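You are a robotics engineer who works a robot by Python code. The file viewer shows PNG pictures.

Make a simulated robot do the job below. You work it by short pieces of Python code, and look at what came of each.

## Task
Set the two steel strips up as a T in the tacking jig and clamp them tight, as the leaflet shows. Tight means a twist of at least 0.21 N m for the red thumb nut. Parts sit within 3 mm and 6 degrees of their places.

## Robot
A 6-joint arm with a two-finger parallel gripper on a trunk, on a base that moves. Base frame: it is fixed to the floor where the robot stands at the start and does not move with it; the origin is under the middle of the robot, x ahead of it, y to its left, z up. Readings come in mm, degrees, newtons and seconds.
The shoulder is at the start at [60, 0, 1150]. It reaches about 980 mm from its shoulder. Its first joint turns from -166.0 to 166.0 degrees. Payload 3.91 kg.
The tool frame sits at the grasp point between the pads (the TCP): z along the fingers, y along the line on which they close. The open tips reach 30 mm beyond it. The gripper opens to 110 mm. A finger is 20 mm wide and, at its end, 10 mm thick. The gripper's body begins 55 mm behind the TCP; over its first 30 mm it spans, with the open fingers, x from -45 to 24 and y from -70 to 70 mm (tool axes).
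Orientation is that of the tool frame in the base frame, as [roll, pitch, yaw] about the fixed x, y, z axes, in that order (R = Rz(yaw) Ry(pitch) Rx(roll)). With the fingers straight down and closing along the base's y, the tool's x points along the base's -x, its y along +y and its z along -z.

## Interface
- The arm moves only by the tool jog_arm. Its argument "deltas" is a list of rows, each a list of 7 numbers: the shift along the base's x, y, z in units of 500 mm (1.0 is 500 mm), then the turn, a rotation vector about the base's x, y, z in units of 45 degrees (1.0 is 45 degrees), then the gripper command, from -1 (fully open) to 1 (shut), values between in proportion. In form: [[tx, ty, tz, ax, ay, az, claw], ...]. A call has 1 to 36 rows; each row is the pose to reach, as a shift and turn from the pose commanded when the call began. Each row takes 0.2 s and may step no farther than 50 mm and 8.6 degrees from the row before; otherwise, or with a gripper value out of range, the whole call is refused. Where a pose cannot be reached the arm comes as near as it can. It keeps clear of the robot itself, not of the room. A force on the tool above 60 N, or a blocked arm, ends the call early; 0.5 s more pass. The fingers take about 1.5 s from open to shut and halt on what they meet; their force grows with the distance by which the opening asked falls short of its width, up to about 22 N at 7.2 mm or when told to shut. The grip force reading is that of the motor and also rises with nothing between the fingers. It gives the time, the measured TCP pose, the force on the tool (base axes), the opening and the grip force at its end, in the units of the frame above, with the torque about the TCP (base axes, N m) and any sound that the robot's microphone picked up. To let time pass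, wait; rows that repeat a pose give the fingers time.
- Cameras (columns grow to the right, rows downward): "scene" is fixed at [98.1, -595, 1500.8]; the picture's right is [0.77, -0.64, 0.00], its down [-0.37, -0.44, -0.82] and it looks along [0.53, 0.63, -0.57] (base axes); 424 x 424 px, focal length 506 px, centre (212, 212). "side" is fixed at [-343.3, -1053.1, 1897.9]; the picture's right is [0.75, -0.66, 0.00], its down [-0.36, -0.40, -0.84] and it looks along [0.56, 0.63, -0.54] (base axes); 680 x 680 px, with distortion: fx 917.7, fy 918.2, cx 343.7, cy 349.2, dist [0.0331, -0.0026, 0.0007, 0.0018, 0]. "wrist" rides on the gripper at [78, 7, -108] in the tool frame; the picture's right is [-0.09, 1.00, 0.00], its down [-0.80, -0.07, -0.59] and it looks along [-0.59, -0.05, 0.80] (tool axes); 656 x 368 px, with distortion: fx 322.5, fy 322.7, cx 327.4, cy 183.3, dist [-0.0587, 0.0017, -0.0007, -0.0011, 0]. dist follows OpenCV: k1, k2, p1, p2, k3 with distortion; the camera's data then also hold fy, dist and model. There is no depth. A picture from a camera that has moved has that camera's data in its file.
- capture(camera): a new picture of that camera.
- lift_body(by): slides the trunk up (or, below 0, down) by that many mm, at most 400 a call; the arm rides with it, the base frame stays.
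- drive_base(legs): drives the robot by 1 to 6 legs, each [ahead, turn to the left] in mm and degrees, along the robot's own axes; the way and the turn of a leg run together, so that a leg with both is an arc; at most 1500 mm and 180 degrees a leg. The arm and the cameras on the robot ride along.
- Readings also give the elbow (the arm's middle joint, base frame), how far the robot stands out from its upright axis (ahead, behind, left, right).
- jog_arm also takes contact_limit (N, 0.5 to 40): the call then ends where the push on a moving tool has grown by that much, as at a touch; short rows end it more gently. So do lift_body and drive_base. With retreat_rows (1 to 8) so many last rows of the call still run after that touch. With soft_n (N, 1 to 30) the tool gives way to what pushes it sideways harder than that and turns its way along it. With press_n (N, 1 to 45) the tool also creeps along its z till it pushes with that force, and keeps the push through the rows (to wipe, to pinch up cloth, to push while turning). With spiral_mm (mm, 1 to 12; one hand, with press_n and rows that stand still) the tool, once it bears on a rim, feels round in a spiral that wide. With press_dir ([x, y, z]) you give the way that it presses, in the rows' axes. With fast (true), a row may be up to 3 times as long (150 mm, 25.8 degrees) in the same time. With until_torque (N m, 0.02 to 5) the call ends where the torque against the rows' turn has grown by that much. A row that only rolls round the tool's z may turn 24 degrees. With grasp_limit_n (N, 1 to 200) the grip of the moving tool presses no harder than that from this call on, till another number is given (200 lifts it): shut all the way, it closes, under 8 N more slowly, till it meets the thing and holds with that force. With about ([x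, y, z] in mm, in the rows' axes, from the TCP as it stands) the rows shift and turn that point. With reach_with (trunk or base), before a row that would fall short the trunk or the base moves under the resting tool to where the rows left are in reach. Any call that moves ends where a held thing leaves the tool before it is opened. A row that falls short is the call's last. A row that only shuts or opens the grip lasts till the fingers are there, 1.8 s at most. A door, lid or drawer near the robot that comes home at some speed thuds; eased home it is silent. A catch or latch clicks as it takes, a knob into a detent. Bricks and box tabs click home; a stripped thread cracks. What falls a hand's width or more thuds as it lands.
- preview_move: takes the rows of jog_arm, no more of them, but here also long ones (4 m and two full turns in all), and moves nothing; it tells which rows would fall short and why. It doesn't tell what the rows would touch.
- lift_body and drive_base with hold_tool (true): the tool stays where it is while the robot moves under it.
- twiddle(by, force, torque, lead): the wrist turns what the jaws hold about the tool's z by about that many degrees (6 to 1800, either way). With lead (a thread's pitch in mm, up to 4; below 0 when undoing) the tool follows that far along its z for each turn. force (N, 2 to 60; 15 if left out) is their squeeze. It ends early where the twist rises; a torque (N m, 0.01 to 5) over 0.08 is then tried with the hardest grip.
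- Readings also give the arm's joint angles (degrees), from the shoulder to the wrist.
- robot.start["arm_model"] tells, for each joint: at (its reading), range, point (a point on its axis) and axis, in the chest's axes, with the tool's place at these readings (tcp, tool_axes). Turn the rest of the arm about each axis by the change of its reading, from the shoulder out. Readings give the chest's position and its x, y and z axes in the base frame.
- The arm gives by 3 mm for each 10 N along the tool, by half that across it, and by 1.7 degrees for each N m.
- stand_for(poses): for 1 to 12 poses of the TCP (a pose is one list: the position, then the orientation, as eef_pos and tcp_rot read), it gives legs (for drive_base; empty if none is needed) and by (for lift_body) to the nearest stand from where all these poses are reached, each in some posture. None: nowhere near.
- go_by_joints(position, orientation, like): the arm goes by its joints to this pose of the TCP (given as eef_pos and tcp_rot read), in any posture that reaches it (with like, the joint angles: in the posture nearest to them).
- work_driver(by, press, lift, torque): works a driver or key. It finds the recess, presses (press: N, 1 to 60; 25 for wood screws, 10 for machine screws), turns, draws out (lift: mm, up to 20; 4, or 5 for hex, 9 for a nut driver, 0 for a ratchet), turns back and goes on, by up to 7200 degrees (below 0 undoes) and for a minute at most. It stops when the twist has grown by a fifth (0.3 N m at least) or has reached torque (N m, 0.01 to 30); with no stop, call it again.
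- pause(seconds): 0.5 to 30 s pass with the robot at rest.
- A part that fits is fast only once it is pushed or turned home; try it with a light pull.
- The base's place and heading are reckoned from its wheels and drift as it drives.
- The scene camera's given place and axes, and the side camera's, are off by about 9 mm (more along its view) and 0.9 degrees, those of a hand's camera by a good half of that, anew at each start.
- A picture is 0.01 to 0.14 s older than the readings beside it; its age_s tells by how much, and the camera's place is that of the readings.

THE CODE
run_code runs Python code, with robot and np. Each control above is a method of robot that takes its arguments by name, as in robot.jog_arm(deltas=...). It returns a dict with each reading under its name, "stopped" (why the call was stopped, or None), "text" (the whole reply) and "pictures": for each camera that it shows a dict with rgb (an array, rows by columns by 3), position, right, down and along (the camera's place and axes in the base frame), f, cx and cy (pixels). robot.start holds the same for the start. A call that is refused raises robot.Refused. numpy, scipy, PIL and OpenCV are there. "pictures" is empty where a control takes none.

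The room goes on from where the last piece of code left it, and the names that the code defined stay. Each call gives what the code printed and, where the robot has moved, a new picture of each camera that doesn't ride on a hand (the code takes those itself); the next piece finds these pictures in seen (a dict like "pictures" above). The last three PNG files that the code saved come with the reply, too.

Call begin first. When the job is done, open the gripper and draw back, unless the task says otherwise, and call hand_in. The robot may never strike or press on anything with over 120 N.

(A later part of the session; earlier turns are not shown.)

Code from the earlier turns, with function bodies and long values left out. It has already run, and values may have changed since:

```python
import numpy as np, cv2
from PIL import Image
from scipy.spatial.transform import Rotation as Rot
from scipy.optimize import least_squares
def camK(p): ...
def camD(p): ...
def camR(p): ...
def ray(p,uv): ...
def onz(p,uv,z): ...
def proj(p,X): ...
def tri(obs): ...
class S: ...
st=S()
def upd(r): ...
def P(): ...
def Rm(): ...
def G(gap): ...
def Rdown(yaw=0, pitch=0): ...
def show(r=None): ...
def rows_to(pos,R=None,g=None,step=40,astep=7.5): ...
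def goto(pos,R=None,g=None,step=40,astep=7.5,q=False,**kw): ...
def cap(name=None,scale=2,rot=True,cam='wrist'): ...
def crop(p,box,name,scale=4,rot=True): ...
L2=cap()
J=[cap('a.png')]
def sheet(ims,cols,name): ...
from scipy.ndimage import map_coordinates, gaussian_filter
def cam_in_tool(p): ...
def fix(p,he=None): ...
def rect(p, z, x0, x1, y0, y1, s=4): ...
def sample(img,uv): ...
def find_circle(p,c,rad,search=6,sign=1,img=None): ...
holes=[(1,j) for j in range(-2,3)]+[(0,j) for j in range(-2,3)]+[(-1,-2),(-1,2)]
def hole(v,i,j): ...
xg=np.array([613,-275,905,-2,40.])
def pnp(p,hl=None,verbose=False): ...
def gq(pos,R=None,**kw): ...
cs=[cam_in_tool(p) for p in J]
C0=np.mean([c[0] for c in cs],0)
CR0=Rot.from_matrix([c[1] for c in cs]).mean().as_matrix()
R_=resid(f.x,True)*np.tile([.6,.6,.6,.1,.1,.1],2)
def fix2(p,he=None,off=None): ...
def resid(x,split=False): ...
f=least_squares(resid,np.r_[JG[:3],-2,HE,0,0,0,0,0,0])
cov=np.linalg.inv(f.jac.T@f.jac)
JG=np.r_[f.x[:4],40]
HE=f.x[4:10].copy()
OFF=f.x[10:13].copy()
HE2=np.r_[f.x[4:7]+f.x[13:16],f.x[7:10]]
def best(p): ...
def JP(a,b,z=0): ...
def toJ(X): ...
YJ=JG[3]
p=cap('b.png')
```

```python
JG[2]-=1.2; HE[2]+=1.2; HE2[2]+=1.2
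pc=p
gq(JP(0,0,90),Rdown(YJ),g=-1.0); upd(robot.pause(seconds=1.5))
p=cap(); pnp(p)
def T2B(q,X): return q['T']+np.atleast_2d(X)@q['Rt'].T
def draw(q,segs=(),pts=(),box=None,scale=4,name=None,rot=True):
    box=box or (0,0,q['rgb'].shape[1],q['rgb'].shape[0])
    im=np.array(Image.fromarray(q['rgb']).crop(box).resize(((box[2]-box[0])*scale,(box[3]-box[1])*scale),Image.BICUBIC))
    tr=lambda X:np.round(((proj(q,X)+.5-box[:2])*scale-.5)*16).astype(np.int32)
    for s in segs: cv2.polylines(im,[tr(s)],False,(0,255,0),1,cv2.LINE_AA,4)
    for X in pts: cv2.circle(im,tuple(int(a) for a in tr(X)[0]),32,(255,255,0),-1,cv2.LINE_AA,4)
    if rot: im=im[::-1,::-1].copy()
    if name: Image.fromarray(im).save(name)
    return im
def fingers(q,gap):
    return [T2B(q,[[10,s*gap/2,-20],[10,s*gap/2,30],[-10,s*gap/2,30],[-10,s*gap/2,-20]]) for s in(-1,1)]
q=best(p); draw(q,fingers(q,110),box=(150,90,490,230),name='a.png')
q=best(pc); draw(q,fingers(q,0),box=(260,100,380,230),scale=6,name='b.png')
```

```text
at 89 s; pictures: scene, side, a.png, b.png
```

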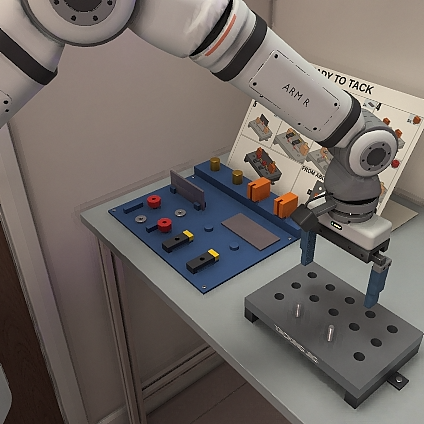

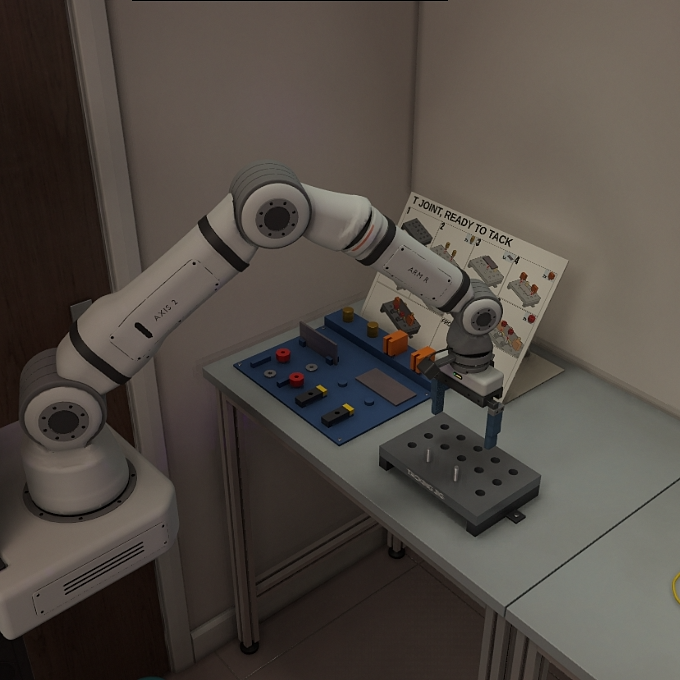

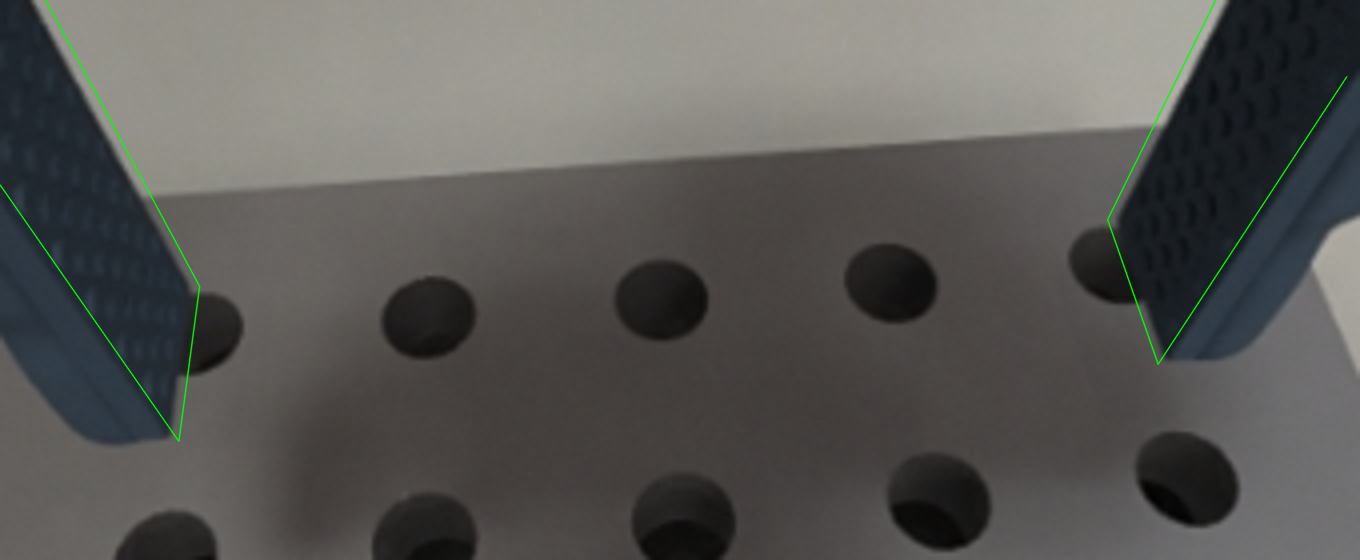

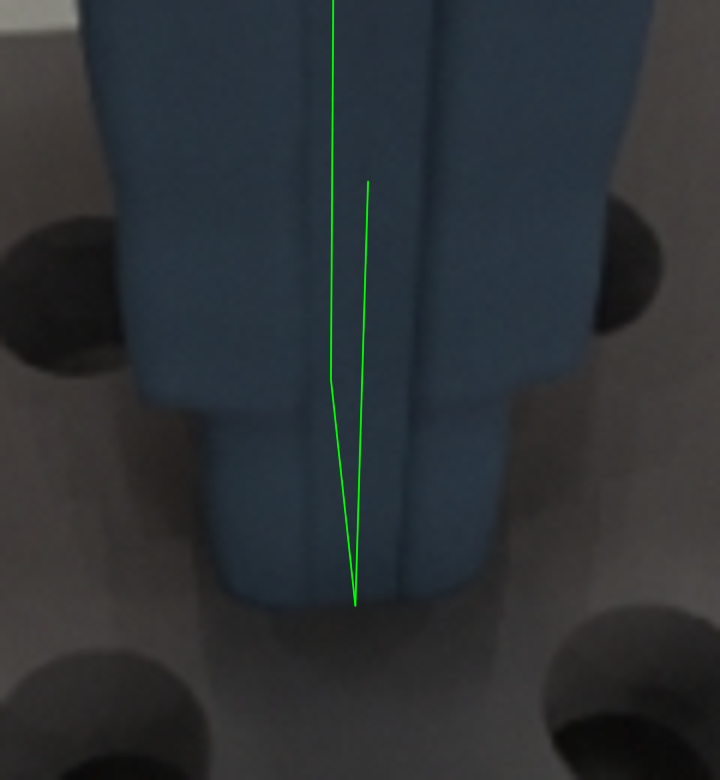

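```python
TV=[]
gq([600,-100,1020],Rdown(0))
for pos in ([560,0,980],[570,150,980],[660,170,1000],[670,20,1000]):
    gq(pos,Rdown(0)); TV.append(cap())
def up(p,s=2): return np.array(Image.fromarray(p['rgb']).resize((656*s,368*s),Image.LANCZOS).rotate(180))
sheet([up(p)[180:] for p in TV[:2]],1,'a.png'); sheet([up(p)[180:] for p in TV[2:]],1,'b.png')
```

```text
at 98 s; pictures: scene, side, a.png, b.png
```

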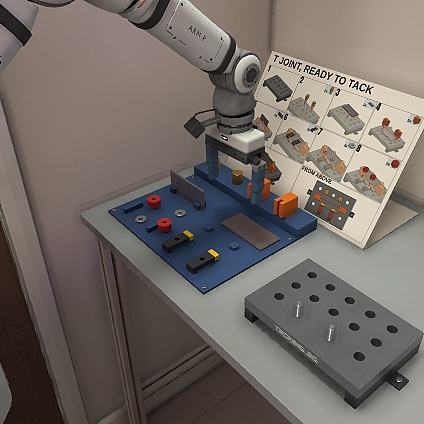

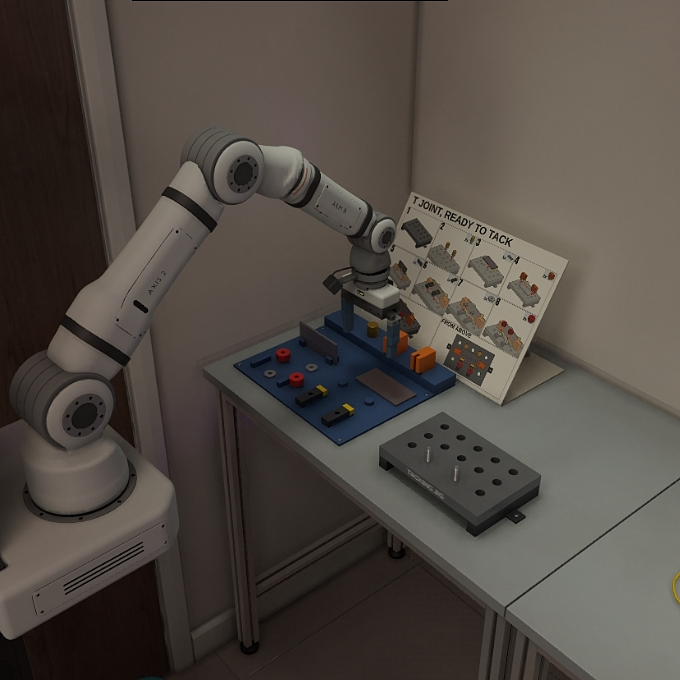

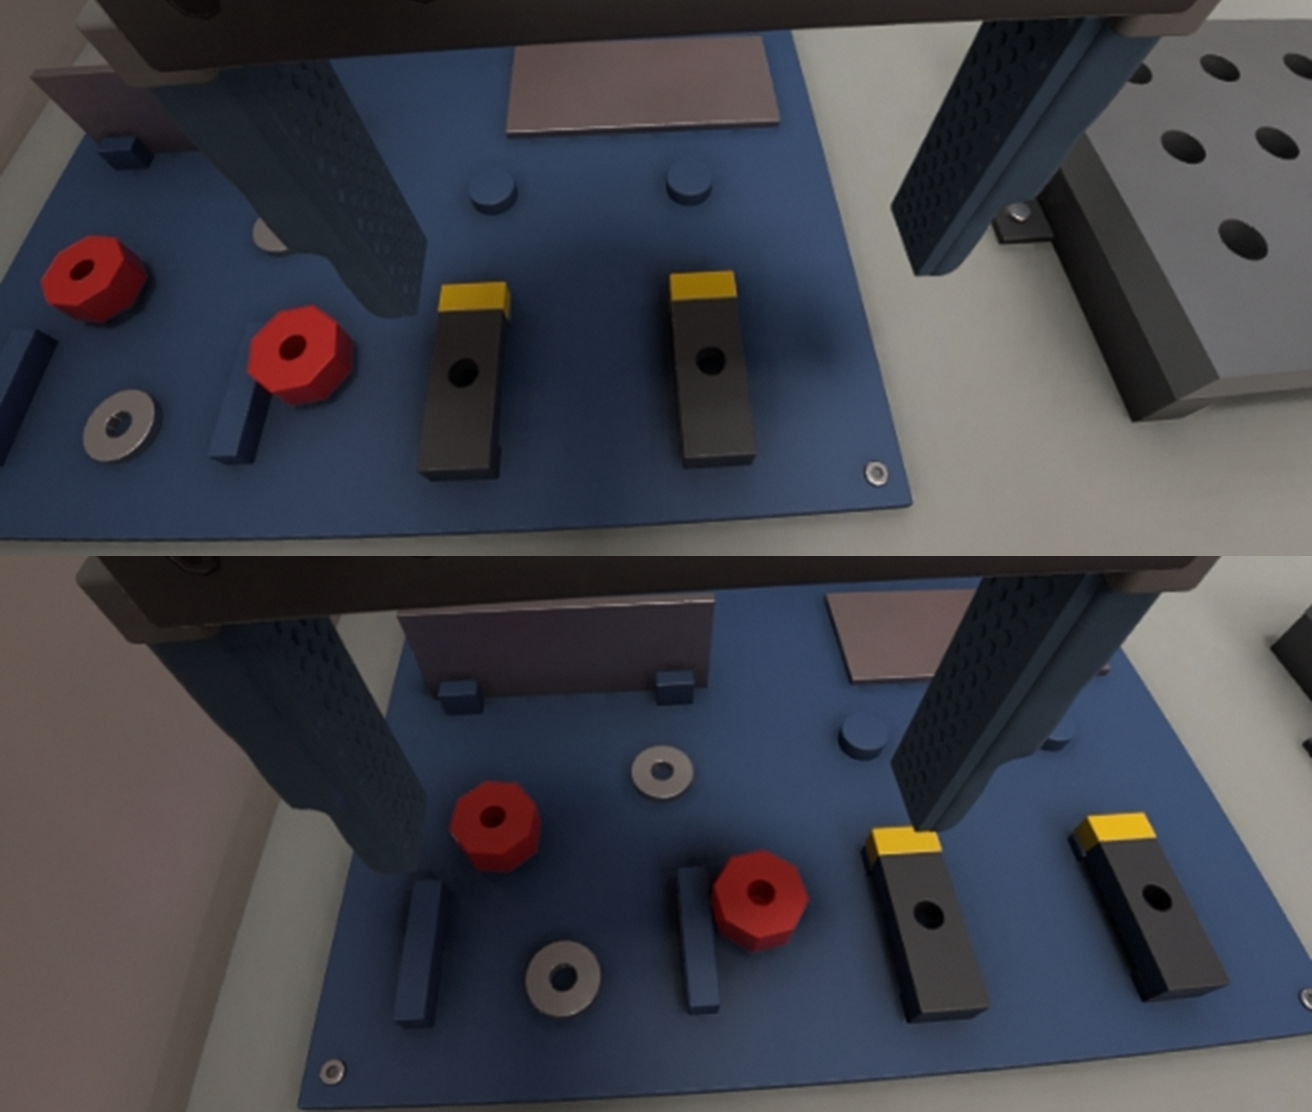

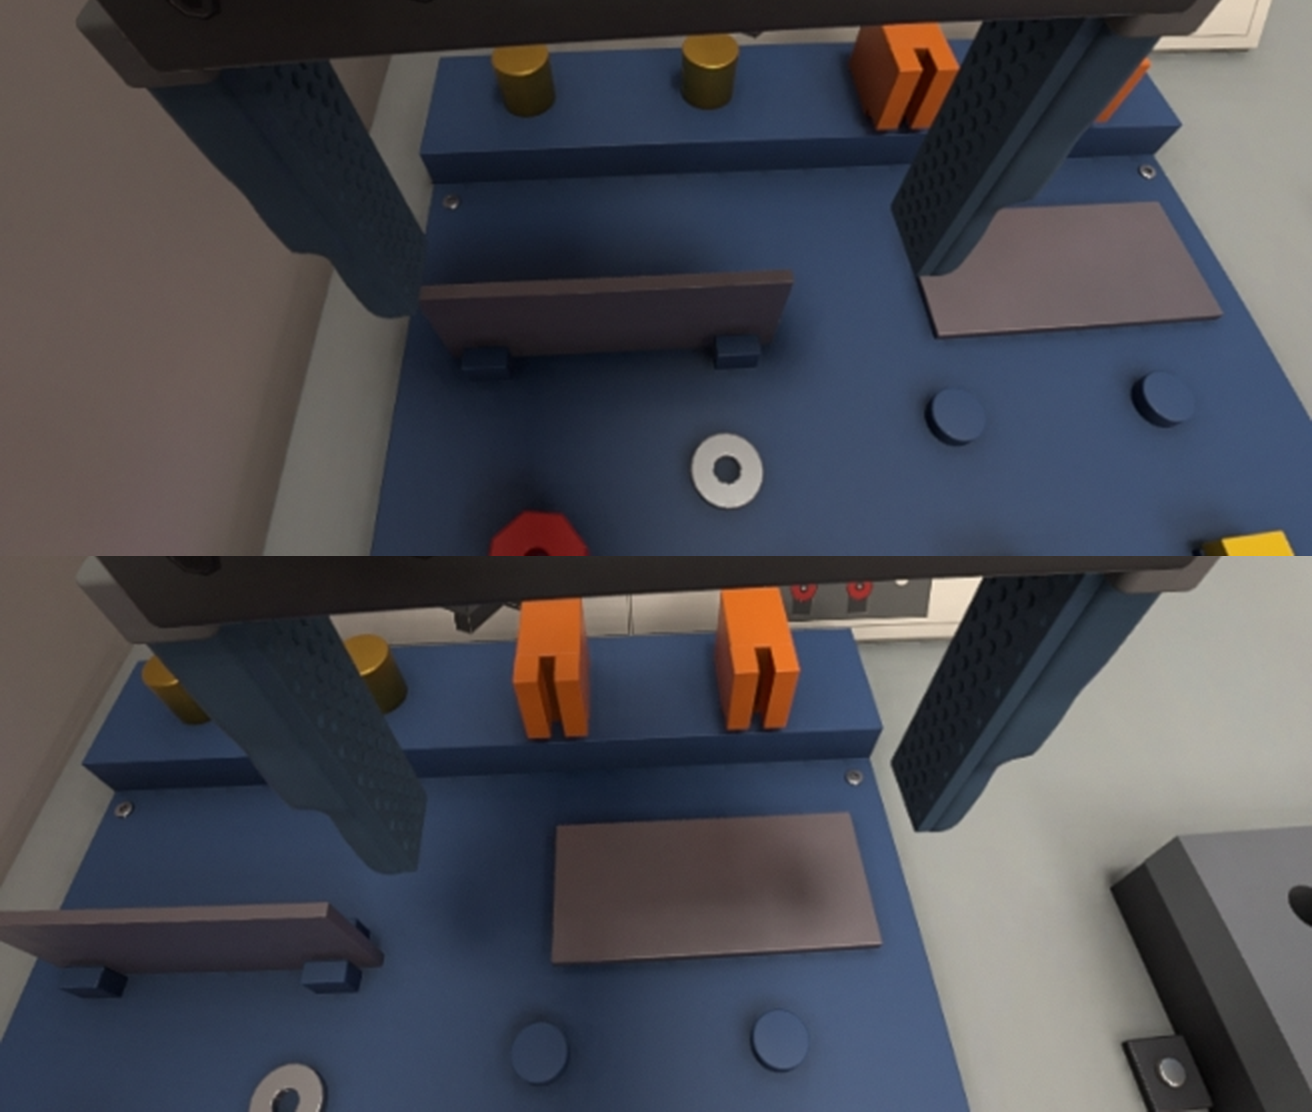

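```python
B=[best(p) for p in TV]
def d2(k,X,Y):
    Y=Y-(556 if k%2 else 0)
    return (B[k],np.array([655.5-(X+.5)/2,367.5-(Y+180+.5)/2]))
F={'clampR hole':[(0,710,360),(1,1157,897)],'clampL hole':[(0,463,372),(1,929,914)],
'nutR hole':[(0,292,346),(1,761,892)],'nutL hole':[(0,82,269),(1,492,817)],
'washer front':[(0,118,424),(1,563,977)],'washer back':[(1,662,770),(2,727,469)],
'screw FR':[(0,876,473),(1,1310,997)],'screw BR':[(2,1147,171),(3,854,777)],'screw BL':[(2,451,201),(3,124,809)],
'flat FL':[(0,506,132),(1,851,679),(2,937,333),(3,552,960)],'flat FR':[(0,779,121),(2,1222,314),(3,882,943)],'flat BR':[(0,762,36),(2,1158,202),(3,849,813)],'flat BL':[(0,514,46),(1,826,594),(3,556,826)],
'up TR front':[(1,715,601),(2,793,281),(3,326,915)],'up TL front':[(0,34,78),(1,399,616),(2,421,299)],'up BR':[(1,707,686),(3,382,965)],
'pinR top':[(2,711,50),(3,366,655)],'pinL top':[(2,520,62),(3,165,676)],
'postL FL':[(2,897,71),(3,514,683)],'postL FLb':[(2,876,129),(3,527,738)],'block FR':[(2,1181,125),(3,882,726)],'block FL':[(2,421,155),(3,83,764)],
'tray FR':[(0,911,503)],'boss':[(0,492,187),(1,862,733),(2,957,415),(3,539,1051)],
'rib R front':[(0,226,456),(1,703,1005)]}
for n,l in F.items():
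    if len(l)>1: print(n,tri([d2(*a) for a in l]))
```

```text
clampR hole (array([562.4 , -13.33, 879.  ]), [1.0, 1.0])
clampL hole (array([565.18,  67.08, 878.63]), [1.0, 1.0])
nutR hole (array([575.18, 122.15, 885.91]), [1.0, 1.0])
nutL hole (array([611.07, 210.24, 884.89]), [0.7, 0.7])
washer front (array([558.84, 187.85, 868.17]), [0.8, 0.8])
washer back (array([633.63, 148.22, 871.36]), [0.4, 0.5])
screw FR (array([525.93, -62.91, 864.2 ]), [0.6, 0.6])
screw BR (array([743.95, -67.5 , 868.57]), [0.4, 0.4])
screw BL (array([756.06, 252.13, 866.79]), [0.8, 0.8])
flat FL (array([675.88,  60.88, 869.12]), [0.9, 1.1, 1.3, 1.5])
flat FR (array([671.01, -58.63, 870.46]), [0.4, 0.7, 1.1])
flat BR (array([725.39, -60.66, 871.01]), [0.9, 0.6, 1.2])
flat BL (array([730.7 ,  59.54, 869.72]), [0.4, 0.9, 1.0])
up TR front (array([679.62, 124.18, 915.23]), [0.6, 0.9, 1.5])
up TL front (array([684.06, 243.15, 913.68]), [0.8, 1.4, 1.2])
up BR (array([680.24, 124.69, 865.51]), [0.6, 0.8])
pinR top (array([794.66, 134.14, 910.46]), [0.8, 0.8])
pinL top (array([787.95, 214.62, 915.32]), [0.1, 0.1])
postL FL (array([758.77,  68.04, 926.84]), [0.4, 0.4])
postL FLb (array([756.67,  68.39, 895.9 ]), [0.7, 0.7])
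block FR (array([754.45, -77.35, 889.01]), [1.0, 1.1])
block FL (array([766.53, 260.78, 887.4 ]), [1.1, 1.1])
boss (array([644.88,  64.87, 871.05]), [1.4, 1.2, 2.1, 1.8])
rib R front (array([545.38, 143.94, 871.56]), [0.8, 0.8])
at 98 s; pictures: none, as the robot has not moved
```

```python
JB=[best(p) for p in J]
# stud tops: search height
for b0 in (32.5,-32.5):
    bestv=None
    for h in np.arange(24,42,2.):
        cs_=[]
        for q in JB:
            X=JP(-46,b0,h); uv=proj(q,X)[0]
            if not(10<uv[0]<646 and 10<uv[1]<250): continue
            c,rad,s,sd_=find_circle(q,X,3.7,search=3,sign=-1)
            if s>.55 and sd_<.25: cs_.append((q,proj(q,c)[0],rad))
        if len(cs_)>3:
            X,e=tri([(a,b) for a,b,_ in cs_]); print(h,len(cs_),toJ(X),np.median(e),np.median([c[2] for c in cs_]).round(2))
# leaflet top view homography
def l2raw(X,Y): return np.array([540-(X+.5)/3-.5,260-(Y+.5)/3-.5])
src=np.array([l2raw(*a) for a in [(464,519),(609,510),(754,502),(471,667),(763,650)]])
srcu=cv2.undistortPoints(src[None],camK(L2),camD(L2))[0] if False else cv2.undistortPoints(src.reshape(-1,1,2),camK(L2),camD(L2))[:,0]
dst=np.array([[40,80],[40,0],[40,-80],[-40,80],[-40,-80]],float)
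H,_=cv2.findHomography(dst,srcu)
s=5; A_,B_=np.meshgrid(80-(np.arange(160*s)+.5)/s,130-(np.arange(260*s)+.5)/s,indexing='ij')
n=cv2.perspectiveTransform(np.c_[A_.ravel(),B_.ravel()][None],H)[0]
uv=cv2.projectPoints(np.c_[n,np.ones(len(n))],np.zeros(3),np.zeros(3),camK(L2),camD(L2))[0].reshape(*A_.shape,2).astype(np.float32)
im=cv2.remap(L2['rgb'],uv[...,0],uv[...,1],cv2.INTER_CUBIC)
for a in range(-80,81,20): cv2.line(im,(0,(80-a)*s),(20,(80-a)*s),(0,255,0),1); cv2.putText(im,str(a),(22,(80-a)*s+4),0,.4,(0,0,255))
for b in range(-120,121,20): cv2.line(im,((130-b)*s,0),((130-b)*s,20),(0,255,0),1); cv2.putText(im,str(b),((130-b)*s-8,34),0,.4,(0,255,0))
Image.fromarray(im).save('a.png')
```

```text
24.0 12 [-48.03  32.04  28.06] 0.1 2.98
26.0 13 [-48.03  32.03  28.06] 0.2 2.96
28.0 11 [-48.02  32.03  28.07] 0.1 2.92
30.0 13 [-48.01  32.02  28.09] 0.2 2.91
32.0 10 [-48.01  32.01  28.01] 0.1 2.89
34.0 8 [-48.03  32.04  27.96] 0.1 2.85
36.0 10 [-47.97  32.04  28.08] 0.1 2.83
38.0 7 [-47.94  32.06  28.12] 0.1 2.81
40.0 7 [-47.94  32.07  28.18] 0.1 2.79
24.0 16 [-47.97 -31.98  28.05] 0.1 3.0
26.0 14 [-47.96 -31.96  28.05] 0.15000000000000002 2.98
28.0 14 [-47.96 -31.97  28.05] 0.2 2.95
30.0 13 [-47.96 -31.97  28.05] 0.2 2.93
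32.0 14 [-47.97 -31.97  28.05] 0.2 2.9
34.0 11 [-47.97 -31.98  28.03] 0.1 2.88
36.0 9 [-47.96 -31.98  28.07] 0.1 2.87
38.0 9 [-47.96 -31.99  28.02] 0.2 2.84
40.0 6 [-47.85 -31.95  28.34] 0.2 2.85
at 98 s; pictures: a.png
```

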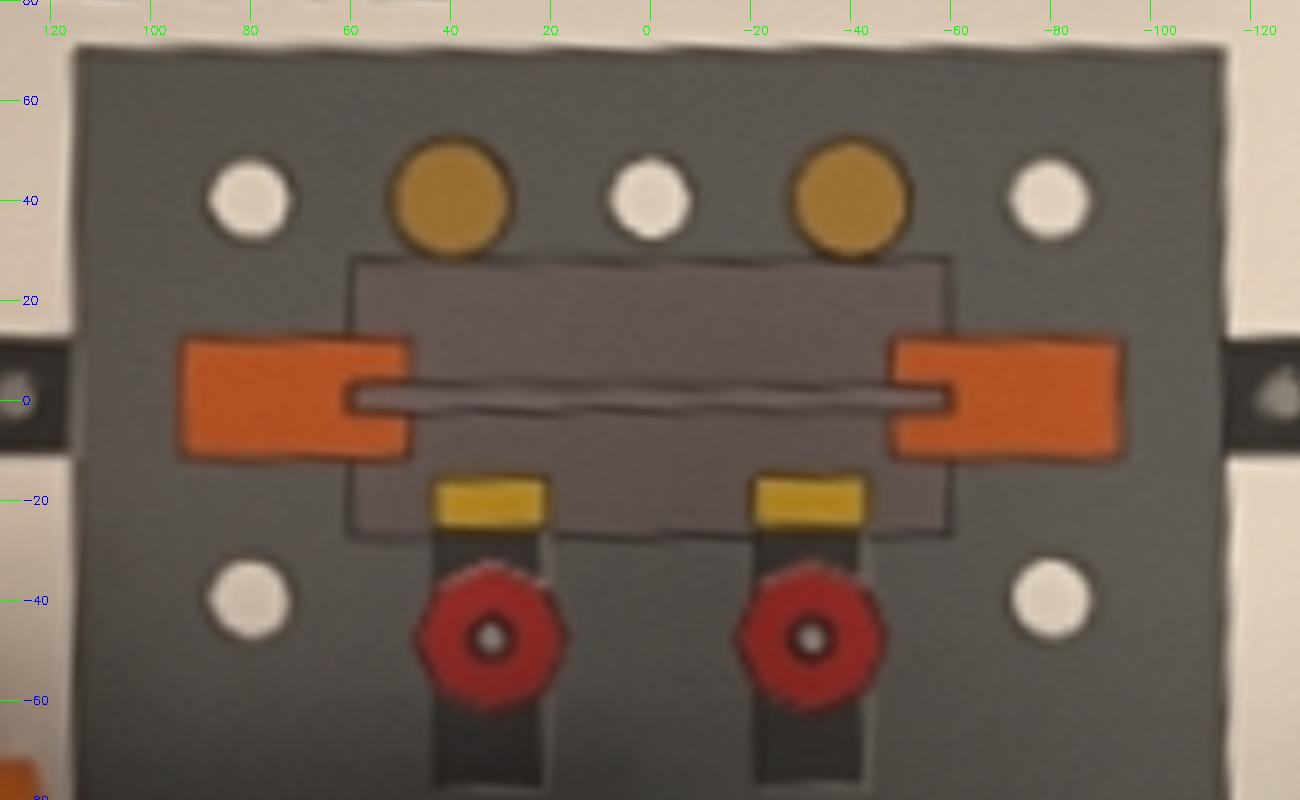

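```python
PV=[]
for pos in ([750,140,985],[785,135,975],[750,205,985],[785,205,975]):
    gq(pos,Rdown(YJ),g=G(70)); PV.append(cap())
PB=[best(p) for p in PV]
sheet([up(p)[180:] for p in PV[:4]],2,'a.png')
```

```text
at 103 s; pictures: scene, side
```

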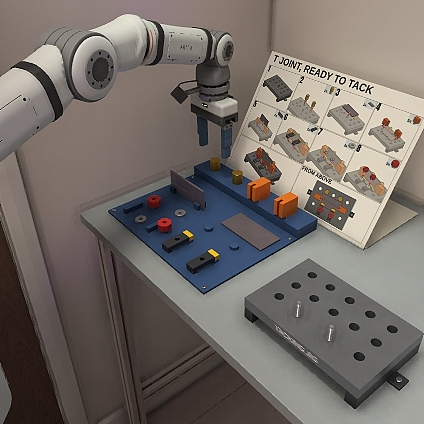

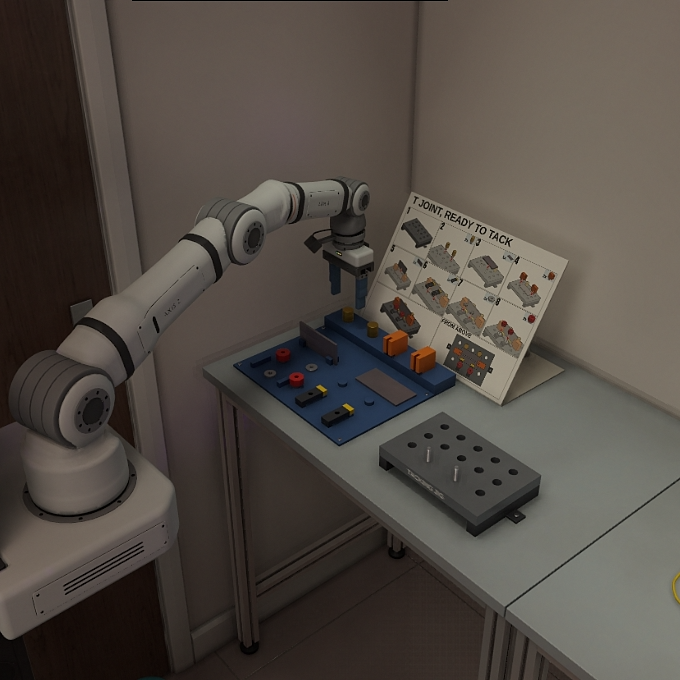

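```python
sheet([up(p)[180:,256:1056] for p in PV[:4]],2,'a.png')
```

```text
at 103 s; pictures: a.png
```

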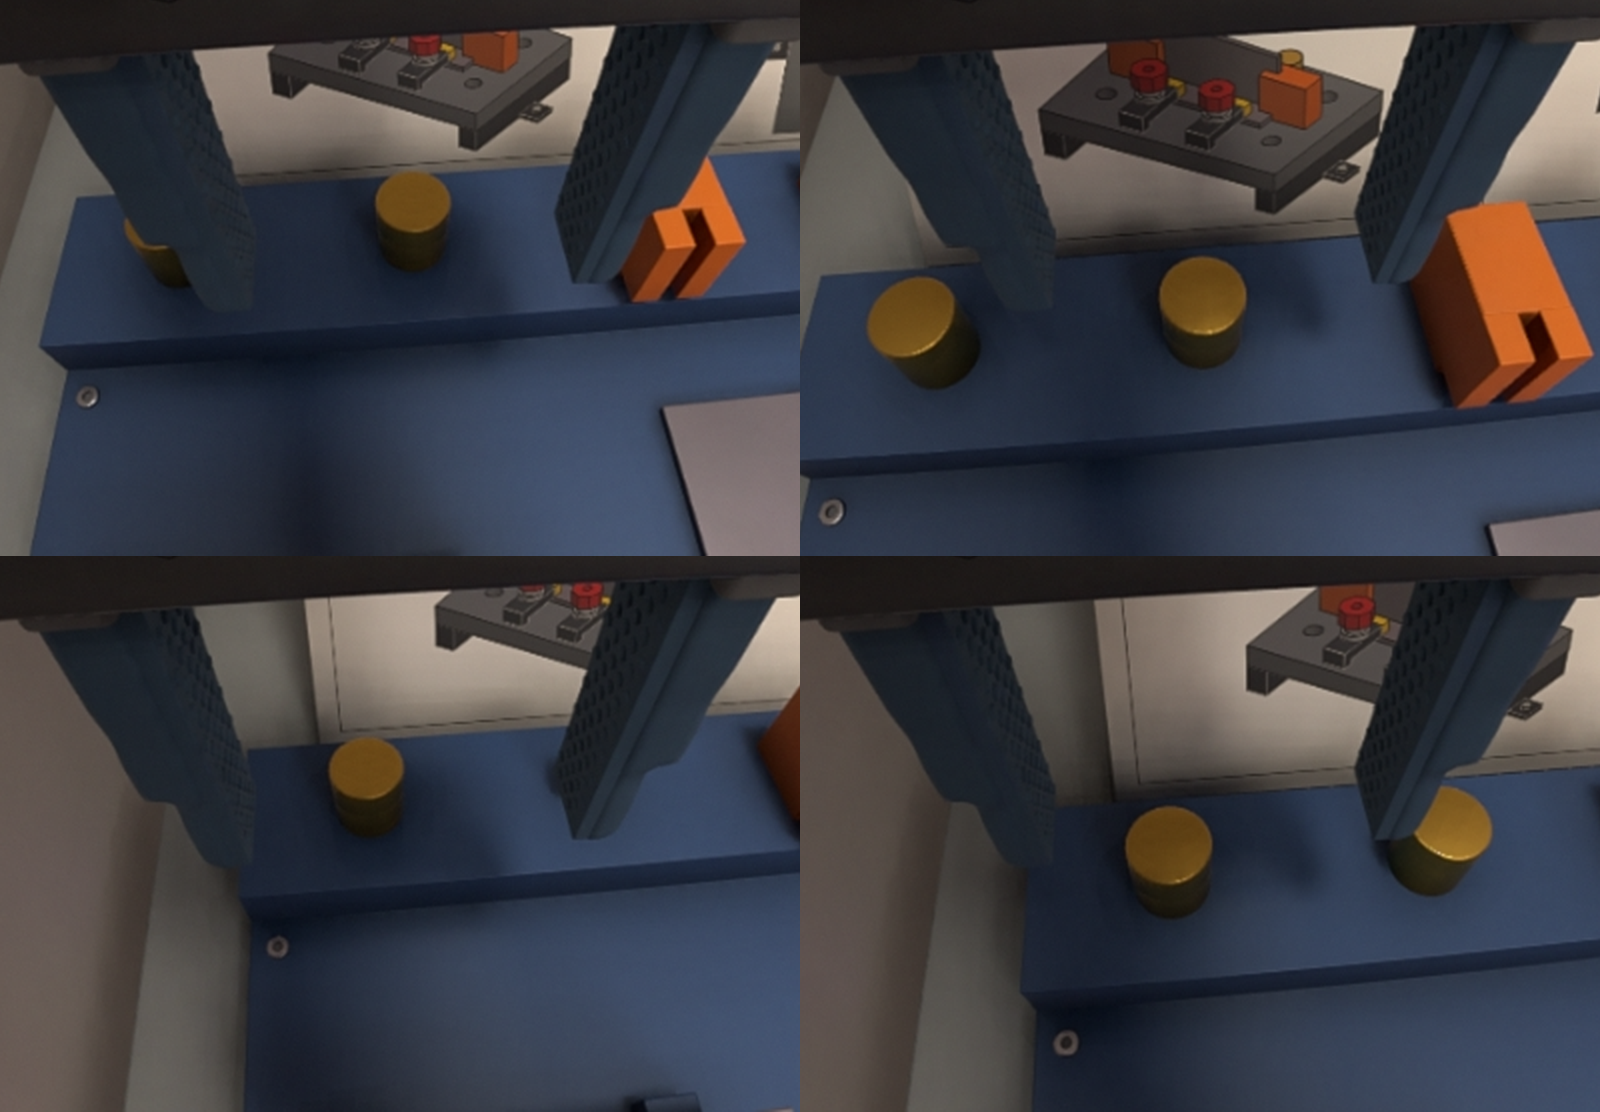

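```python
def chan(p,w): return gaussian_filter(p['rgb'].astype(float)@np.array(w,float),0.6)
for X0,ks in (([788,134,915],[0,1,3]),([790,214,915],[1,2,3])):
    o=[]
    for k in ks:
        q=PB[k]; c,rad,s,sd_=find_circle(q,X0,12,search=8,sign=-1,img=chan(q,[1,0,0])); print(k,c,rad.round(2),s.round(2),sd_.round(2),q['T']); o.append((q,proj(q,c)[0]))
    print(tri(o))
```

```text
0 [789.95 135.58 915.  ] 11.84 0.88 0.26 [747.58 141.55 983.1 ]
1 [790.39 134.34 915.  ] 11.86 1.0 0.09 [784.45 133.57 974.82]
3 [790.66 135.39 915.  ] 11.81 0.82 0.42 [784.69 204.82 974.18]
(array([791.18, 134.8 , 913.51]), [1.0, 1.0, 0.4])
1 [792.94 213.73 915.  ] 11.8 1.0 0.08 [784.45 133.57 974.82]
2 [792.58 215.2  915.  ] 11.88 0.95 0.11 [750.42 206.48 985.69]
3 [793.19 214.74 915.  ] 11.87 1.0 0.1 [784.69 204.82 974.18]
(array([794.48, 214.95, 912.22]), [0.2, 0.3, 0.5])
at 103 s; pictures: none, as the robot has not moved
```

```python
def rel(d=(0,0,0),rv=(0,0,0),g=None,step=30,astep=7.5,hold=1,q=True,**kw):
    d=np.array(d,float); rv=np.array(rv,float)
    n=int(max(1,np.ceil(np.linalg.norm(d)/step),np.ceil(np.linalg.norm(rv)/astep)))
    n=min(n,36-hold)
    if g is not None: st.g=g
    rows=[[*map(float,d*k/n/500),*map(float,rv*k/n/45),float(st.g)] for k in list(range(1,n+1))+[n]*hold]
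    r=upd(robot.jog_arm(deltas=rows,**kw))
    if not q or r['stopped']: show()
    return r
def grip(g,n=3,**kw):
    st.g=g; r=upd(robot.jog_arm(deltas=[[0,0,0,0,0,0,float(g)]]*n,**kw)); r=upd(robot.pause(seconds=.6)); show(); return r
def B2T(q,X): return (np.array(X)-q['T'])@q['Rt']
def look(usepnp=False,hl=None):
    p=cap()
    if usepnp: pnp(p,hl)
    return best(p)
def circ3d(q,X0,rad,w=(1,0,0),sign=-1,search=3):
    img=chan(q,w); X=np.array(X0,float)
    for it in range(3):
        c,r,s,sd_=find_circle(q,X,rad,search=search if it==0 else 1,sign=sign,img=img)
        X=q['position']+(c-q['position'])*rad/r
    return X,s,sd_
gq([791.4,134.8,960],Rdown(YJ),g=G(50))
q=look(); X,s,e=circ3d(q,[791.4,134.8,913],12); print(X,s,e,B2T(q,X),q['T'])
def circ(c,r,n=40): th=np.linspace(0,2*np.pi,n); return np.array(c)+np.c_[r*np.cos(th),r*np.sin(th),0*th]
d=X-q['T']; rel([d[0],d[1],0]); rel([0,0,d[2]+12],step=10,contact_limit=5)
q=look(); X,s,e=circ3d(q,X,12); print(X,s,e,B2T(q,X),q['T'])
draw(q,[circ(X,12)]+fingers(q,50),box=(220,80,440,260),name='a.png');
```

```text
[791.53 134.72 912.65] 0.9994512824542832 0.09411072711333993 [ 0.23  1.3  46.69] [791.6  133.26 959.33]
[791.68 135.57 912.68] 0.9981819017948439 0.07511532150691543 [-0.59 -1.3  12.74] [791.09 136.87 925.42]
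at 107 s; pictures: scene, side, a.png
```

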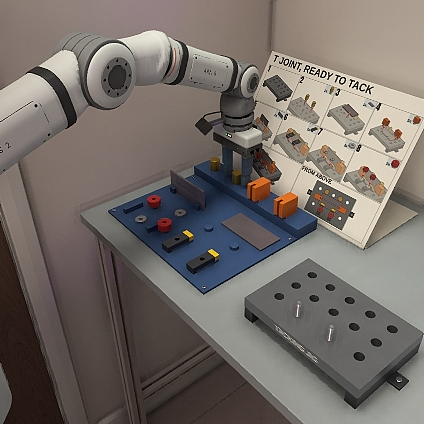

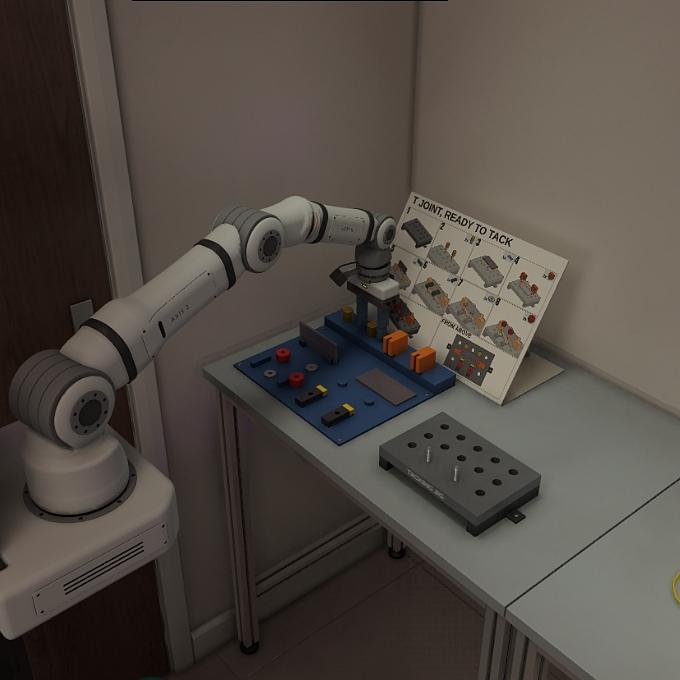

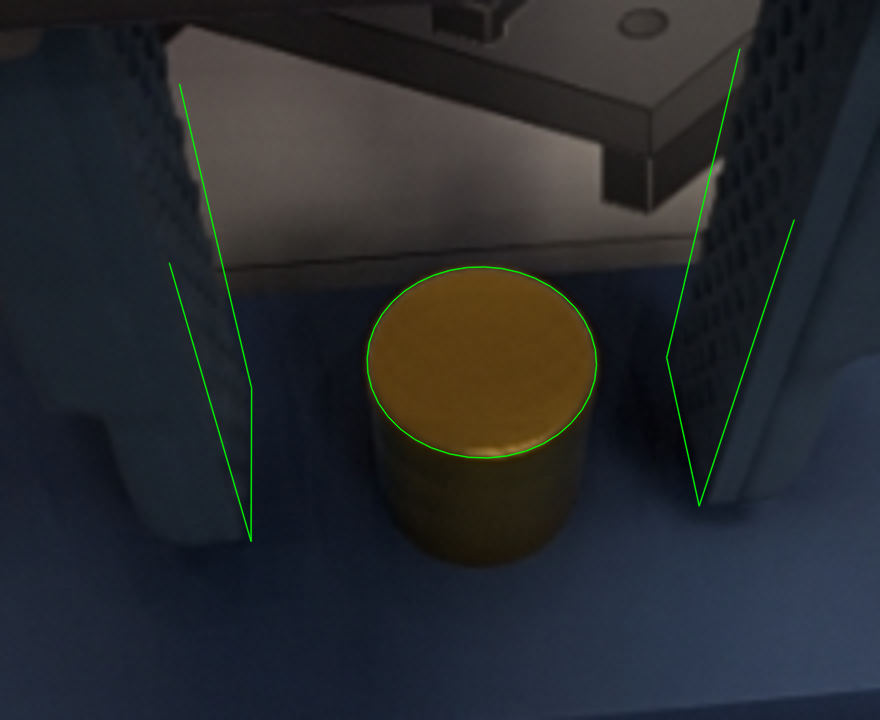

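```python
def center_on(Xg,rad,zt,w=(1,0,0),sign=-1,tol=.35,n=5,gain=.8):
    for i in range(n):
        q=look(); X,s,e=circ3d(q,Xg,rad,w,sign); t=B2T(q,X); print('  in tool',t,round(s,2),round(e,2))
        d=q['Rt']@(t-[0,0,zt])
        if np.hypot(d[0],d[1])<tol and abs(d[2])<1: break
        rel(d*gain,hold=2)
    return q,X
q,X=center_on(X,12,12)
grip(1.0)
q=look(); X,s,e=circ3d(q,X,12); print(B2T(q,X),s,e)
rel([0,0,10],step=2,q=False)
rel([0,0,35],step=6,q=False)
q=look(); X,s,e=circ3d(q,T2B(q,[0,0,12])[0],12); print(B2T(q,X),s,e)
draw(q,[circ(X,12)],box=(220,40,440,260),name='a.png');
```

```text
in tool [-0.6  -1.31 12.75] 1.0 0.07
  in tool [-0.17 -0.1  12.21] 1.0 0.09
t 110.5 pos [790.9, 136.2, 925.9] rot [179.9, 0.1, 178.1] F [-0.2, 0.7, -0.4] T [0.01, 0.0, 0.03] gap 23.3 gf 21.9 stop None
    ['mean force: [-0.2, 0.04, -0.11]']
[-0.63 -0.1  12.69] 0.9330999106648058 0.2754659453570951
t 111.8 pos [791.9, 134.8, 935.4] rot [179.9, 0.2, 178.1] F [0.6, 0.0, -0.8] T [-0.02, 0.02, -0.02] gap 23.3 gf 21.9 stop None
    ["joints allow a turn about the tool's z of: [160.0, -180.0]"]
t 113.5 pos [791.9, 133.6, 971.1] rot [179.9, 0.1, 178.1] F [0.2, -0.5, -0.5] T [-0.01, 0.03, 0.01] gap 23.3 gf 21.6 stop None
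    ["joints allow a turn about the tool's z of: [160.0, -180.0]"]
[-0.75  0.01 12.79] 0.8039772799142325 0.5084222213436564
at 114 s; pictures: scene, side, a.png
```

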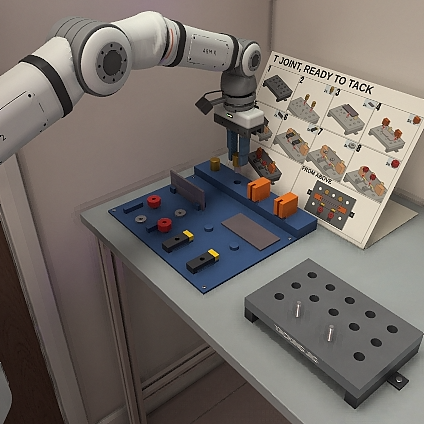

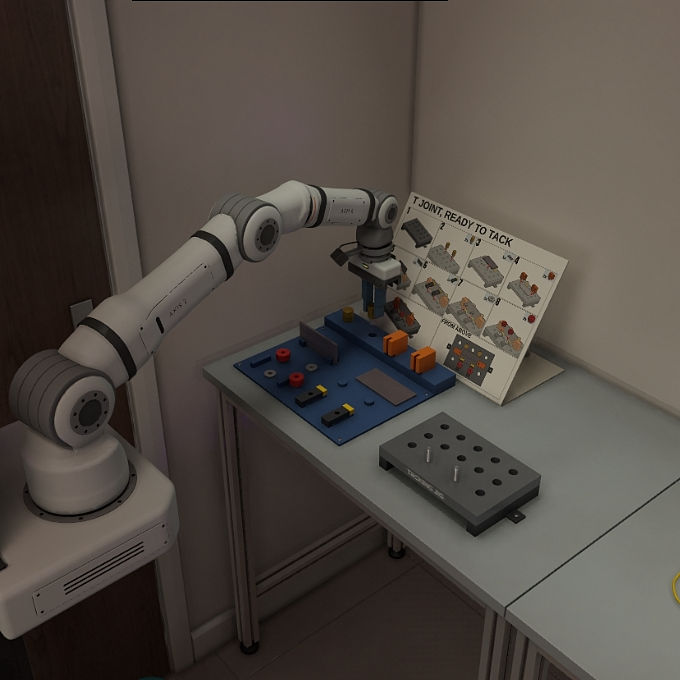

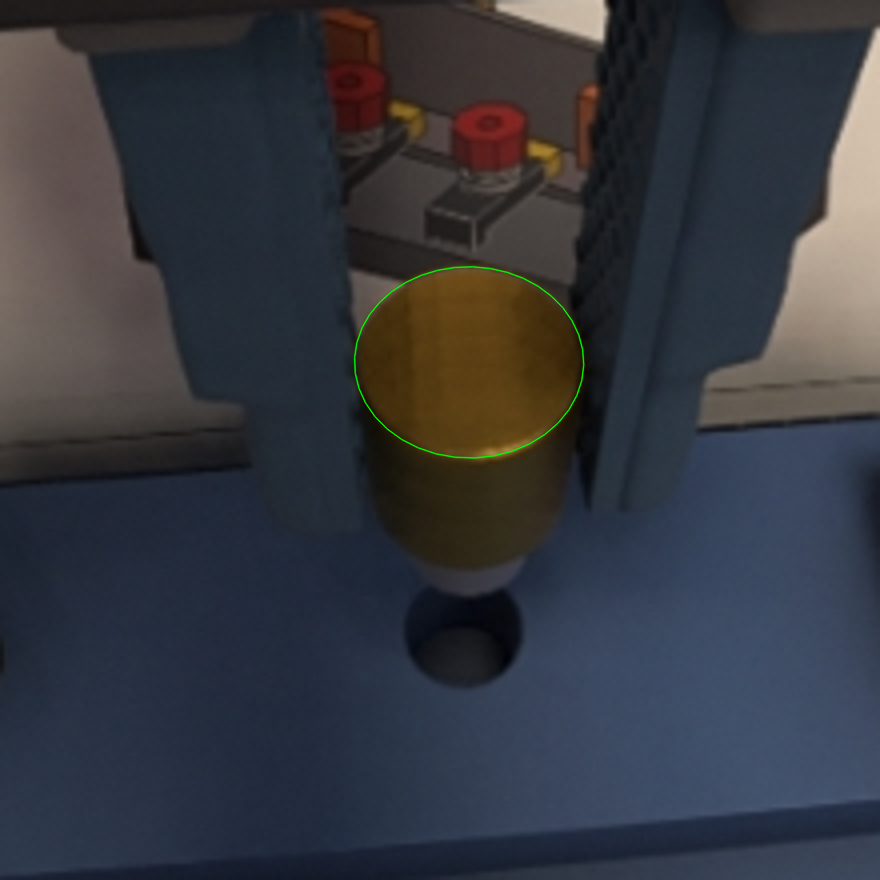

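```python
def servo(tJ,yaw,pt=(0,0,0),tol=.25,n=6,hl=None,atol=.25,gain=.85,ztol=.6):
    # bring tool point pt to jig point tJ, tool at Rdown(YJ+yaw)
    Rg=Rdown(YJ+yaw)
    for i in range(n):
        q=look(True,hl)
        if q.get('pnp') is None: print('  no pnp!')
        Rt=Rot.from_matrix(q['Rt']); rv=(Rg*Rt.inv()).as_rotvec(degrees=True)
        if np.linalg.norm(rv)<atol: rv*=0; Rn=Rt
        else: Rn=Rg
        d=JP(*tJ)-(q['T']+Rn.apply(pt))
        print('  at',toJ(T2B(q,pt)[0]),'rot err',(Rg*Rt.inv()).as_rotvec(degrees=True),'n',q['pnp'][2] if q.get('pnp') else 0)
        if np.hypot(d[0],d[1])<tol and abs(d[2])<ztol and not rv.any(): break
        rel(d*(gain if np.linalg.norm(d)<3 else 1),rv,hold=2)
    return q
rel([-30,0,60])
gq(JP(40,-40,110),Rdown(YJ))
gq(JP(40,-40,68),Rdown(YJ))
q=servo((40,-40,66),0,pt=(-.2,-.1,0))
draw(q,[circ(JP(40,-40),8)],box=(130,20,530,260),scale=3,name='a.png');
```

```text
at [ 38.9  -40.08  68.69] rot err [ 0.23 -0.19  0.03] n 8
  at [ 38.97 -40.31  65.83] rot err [-0.18  0.1   0.06] n 9
  at [ 40.39 -39.81  66.29] rot err [-0.14  0.14  0.03] n 9
  at [ 40.18 -40.54  65.43] rot err [-0.16  0.11  0.03] n 9
  at [ 39.68 -39.9   65.69] rot err [-0.16  0.1   0.02] n 9
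  at [ 39.84 -40.01  65.83] rot err [-0.16  0.12  0.03] n 9
at 123 s; pictures: scene, side, a.png
```

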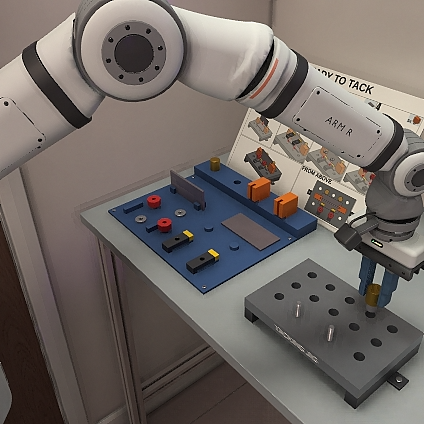

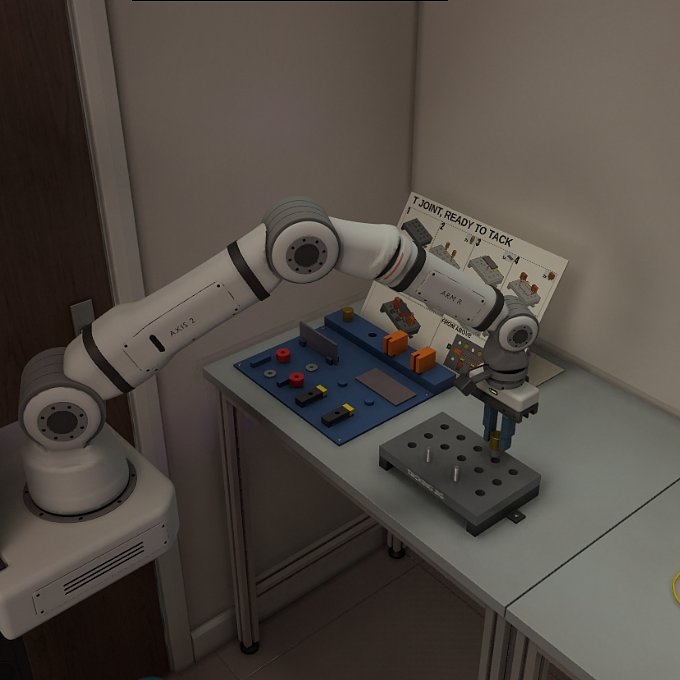

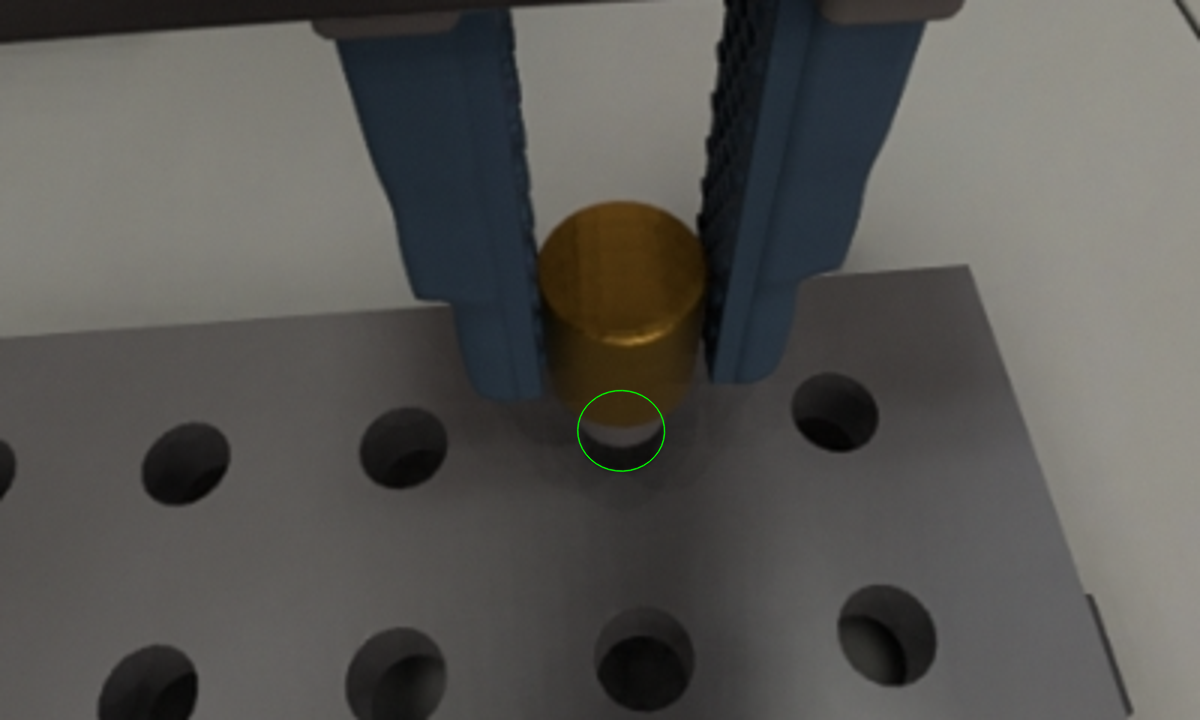

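```python
def where(pt=(0,0,0),hl=None):
    q=look(True,hl); print('  J',toJ(T2B(q,pt)[0]),'n',q['pnp'][2] if q.get('pnp') else 0,'rot',(Rdown(YJ).inv()*Rot.from_matrix(q['Rt'])).as_rotvec(degrees=True)); return q
rel([0,0,-7],step=2,contact_limit=4,q=False); q=servo((40,-40,58.5),0,pt=(-.2,-.1,0))
rel([0,0,-24],step=1,contact_limit=5,q=False); q=where()
draw(q,[circ(JP(40,-40),12)],box=(130,20,530,260),scale=3,name='a.png');
```

```text
t 124.2 pos [650.4, -314.5, 965.0] rot [179.8, 0.2, 178.0] F [1.4, 0.4, -1.6] T [-0.01, 0.02, 0.0] gap 23.3 gf 22.3 stop None
    ["joints allow a turn about the tool's z of: [190.0, -140.0]"]
  at [ 39.34 -39.39  59.23] rot err [-0.14  0.08  0.03] n 9
  at [ 39.61 -39.5   58.58] rot err [-0.14  0.1   0.03] n 9
  at [ 39.22 -40.37  58.83] rot err [-0.15  0.12  0.03] n 9
  at [ 40.93 -40.26  58.19] rot err [-0.15  0.13  0.02] n 9
  at [ 39.76 -40.44  58.18] rot err [-0.16  0.1   0.03] n 9
  at [ 40.77 -39.66  58.61] rot err [-0.14  0.1   0.02] n 8
t 134.0 pos [653.0, -315.9, 941.4] rot [179.9, 0.3, 178.0] F [0.8, -0.3, -1.2] T [0.01, -0.01, 0.0] gap 23.3 gf 22.3 stop stopped in row 25: the force on the tool changed by as much as was asked; the commanded pose now lies on the row's line, as far along as the tool got
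    ["joints allow a turn about the tool's z of: [200.0, -140.0]", "stopped in row 25: the force on the tool changed by as much as was asked; the commanded pose now lies on the row's line, as far along as the tool got"]
  J [ 40.18 -39.83  36.64] n 8 rot [-0.11 -0.22  0.03]
at 134 s; pictures: scene, side, a.png
```

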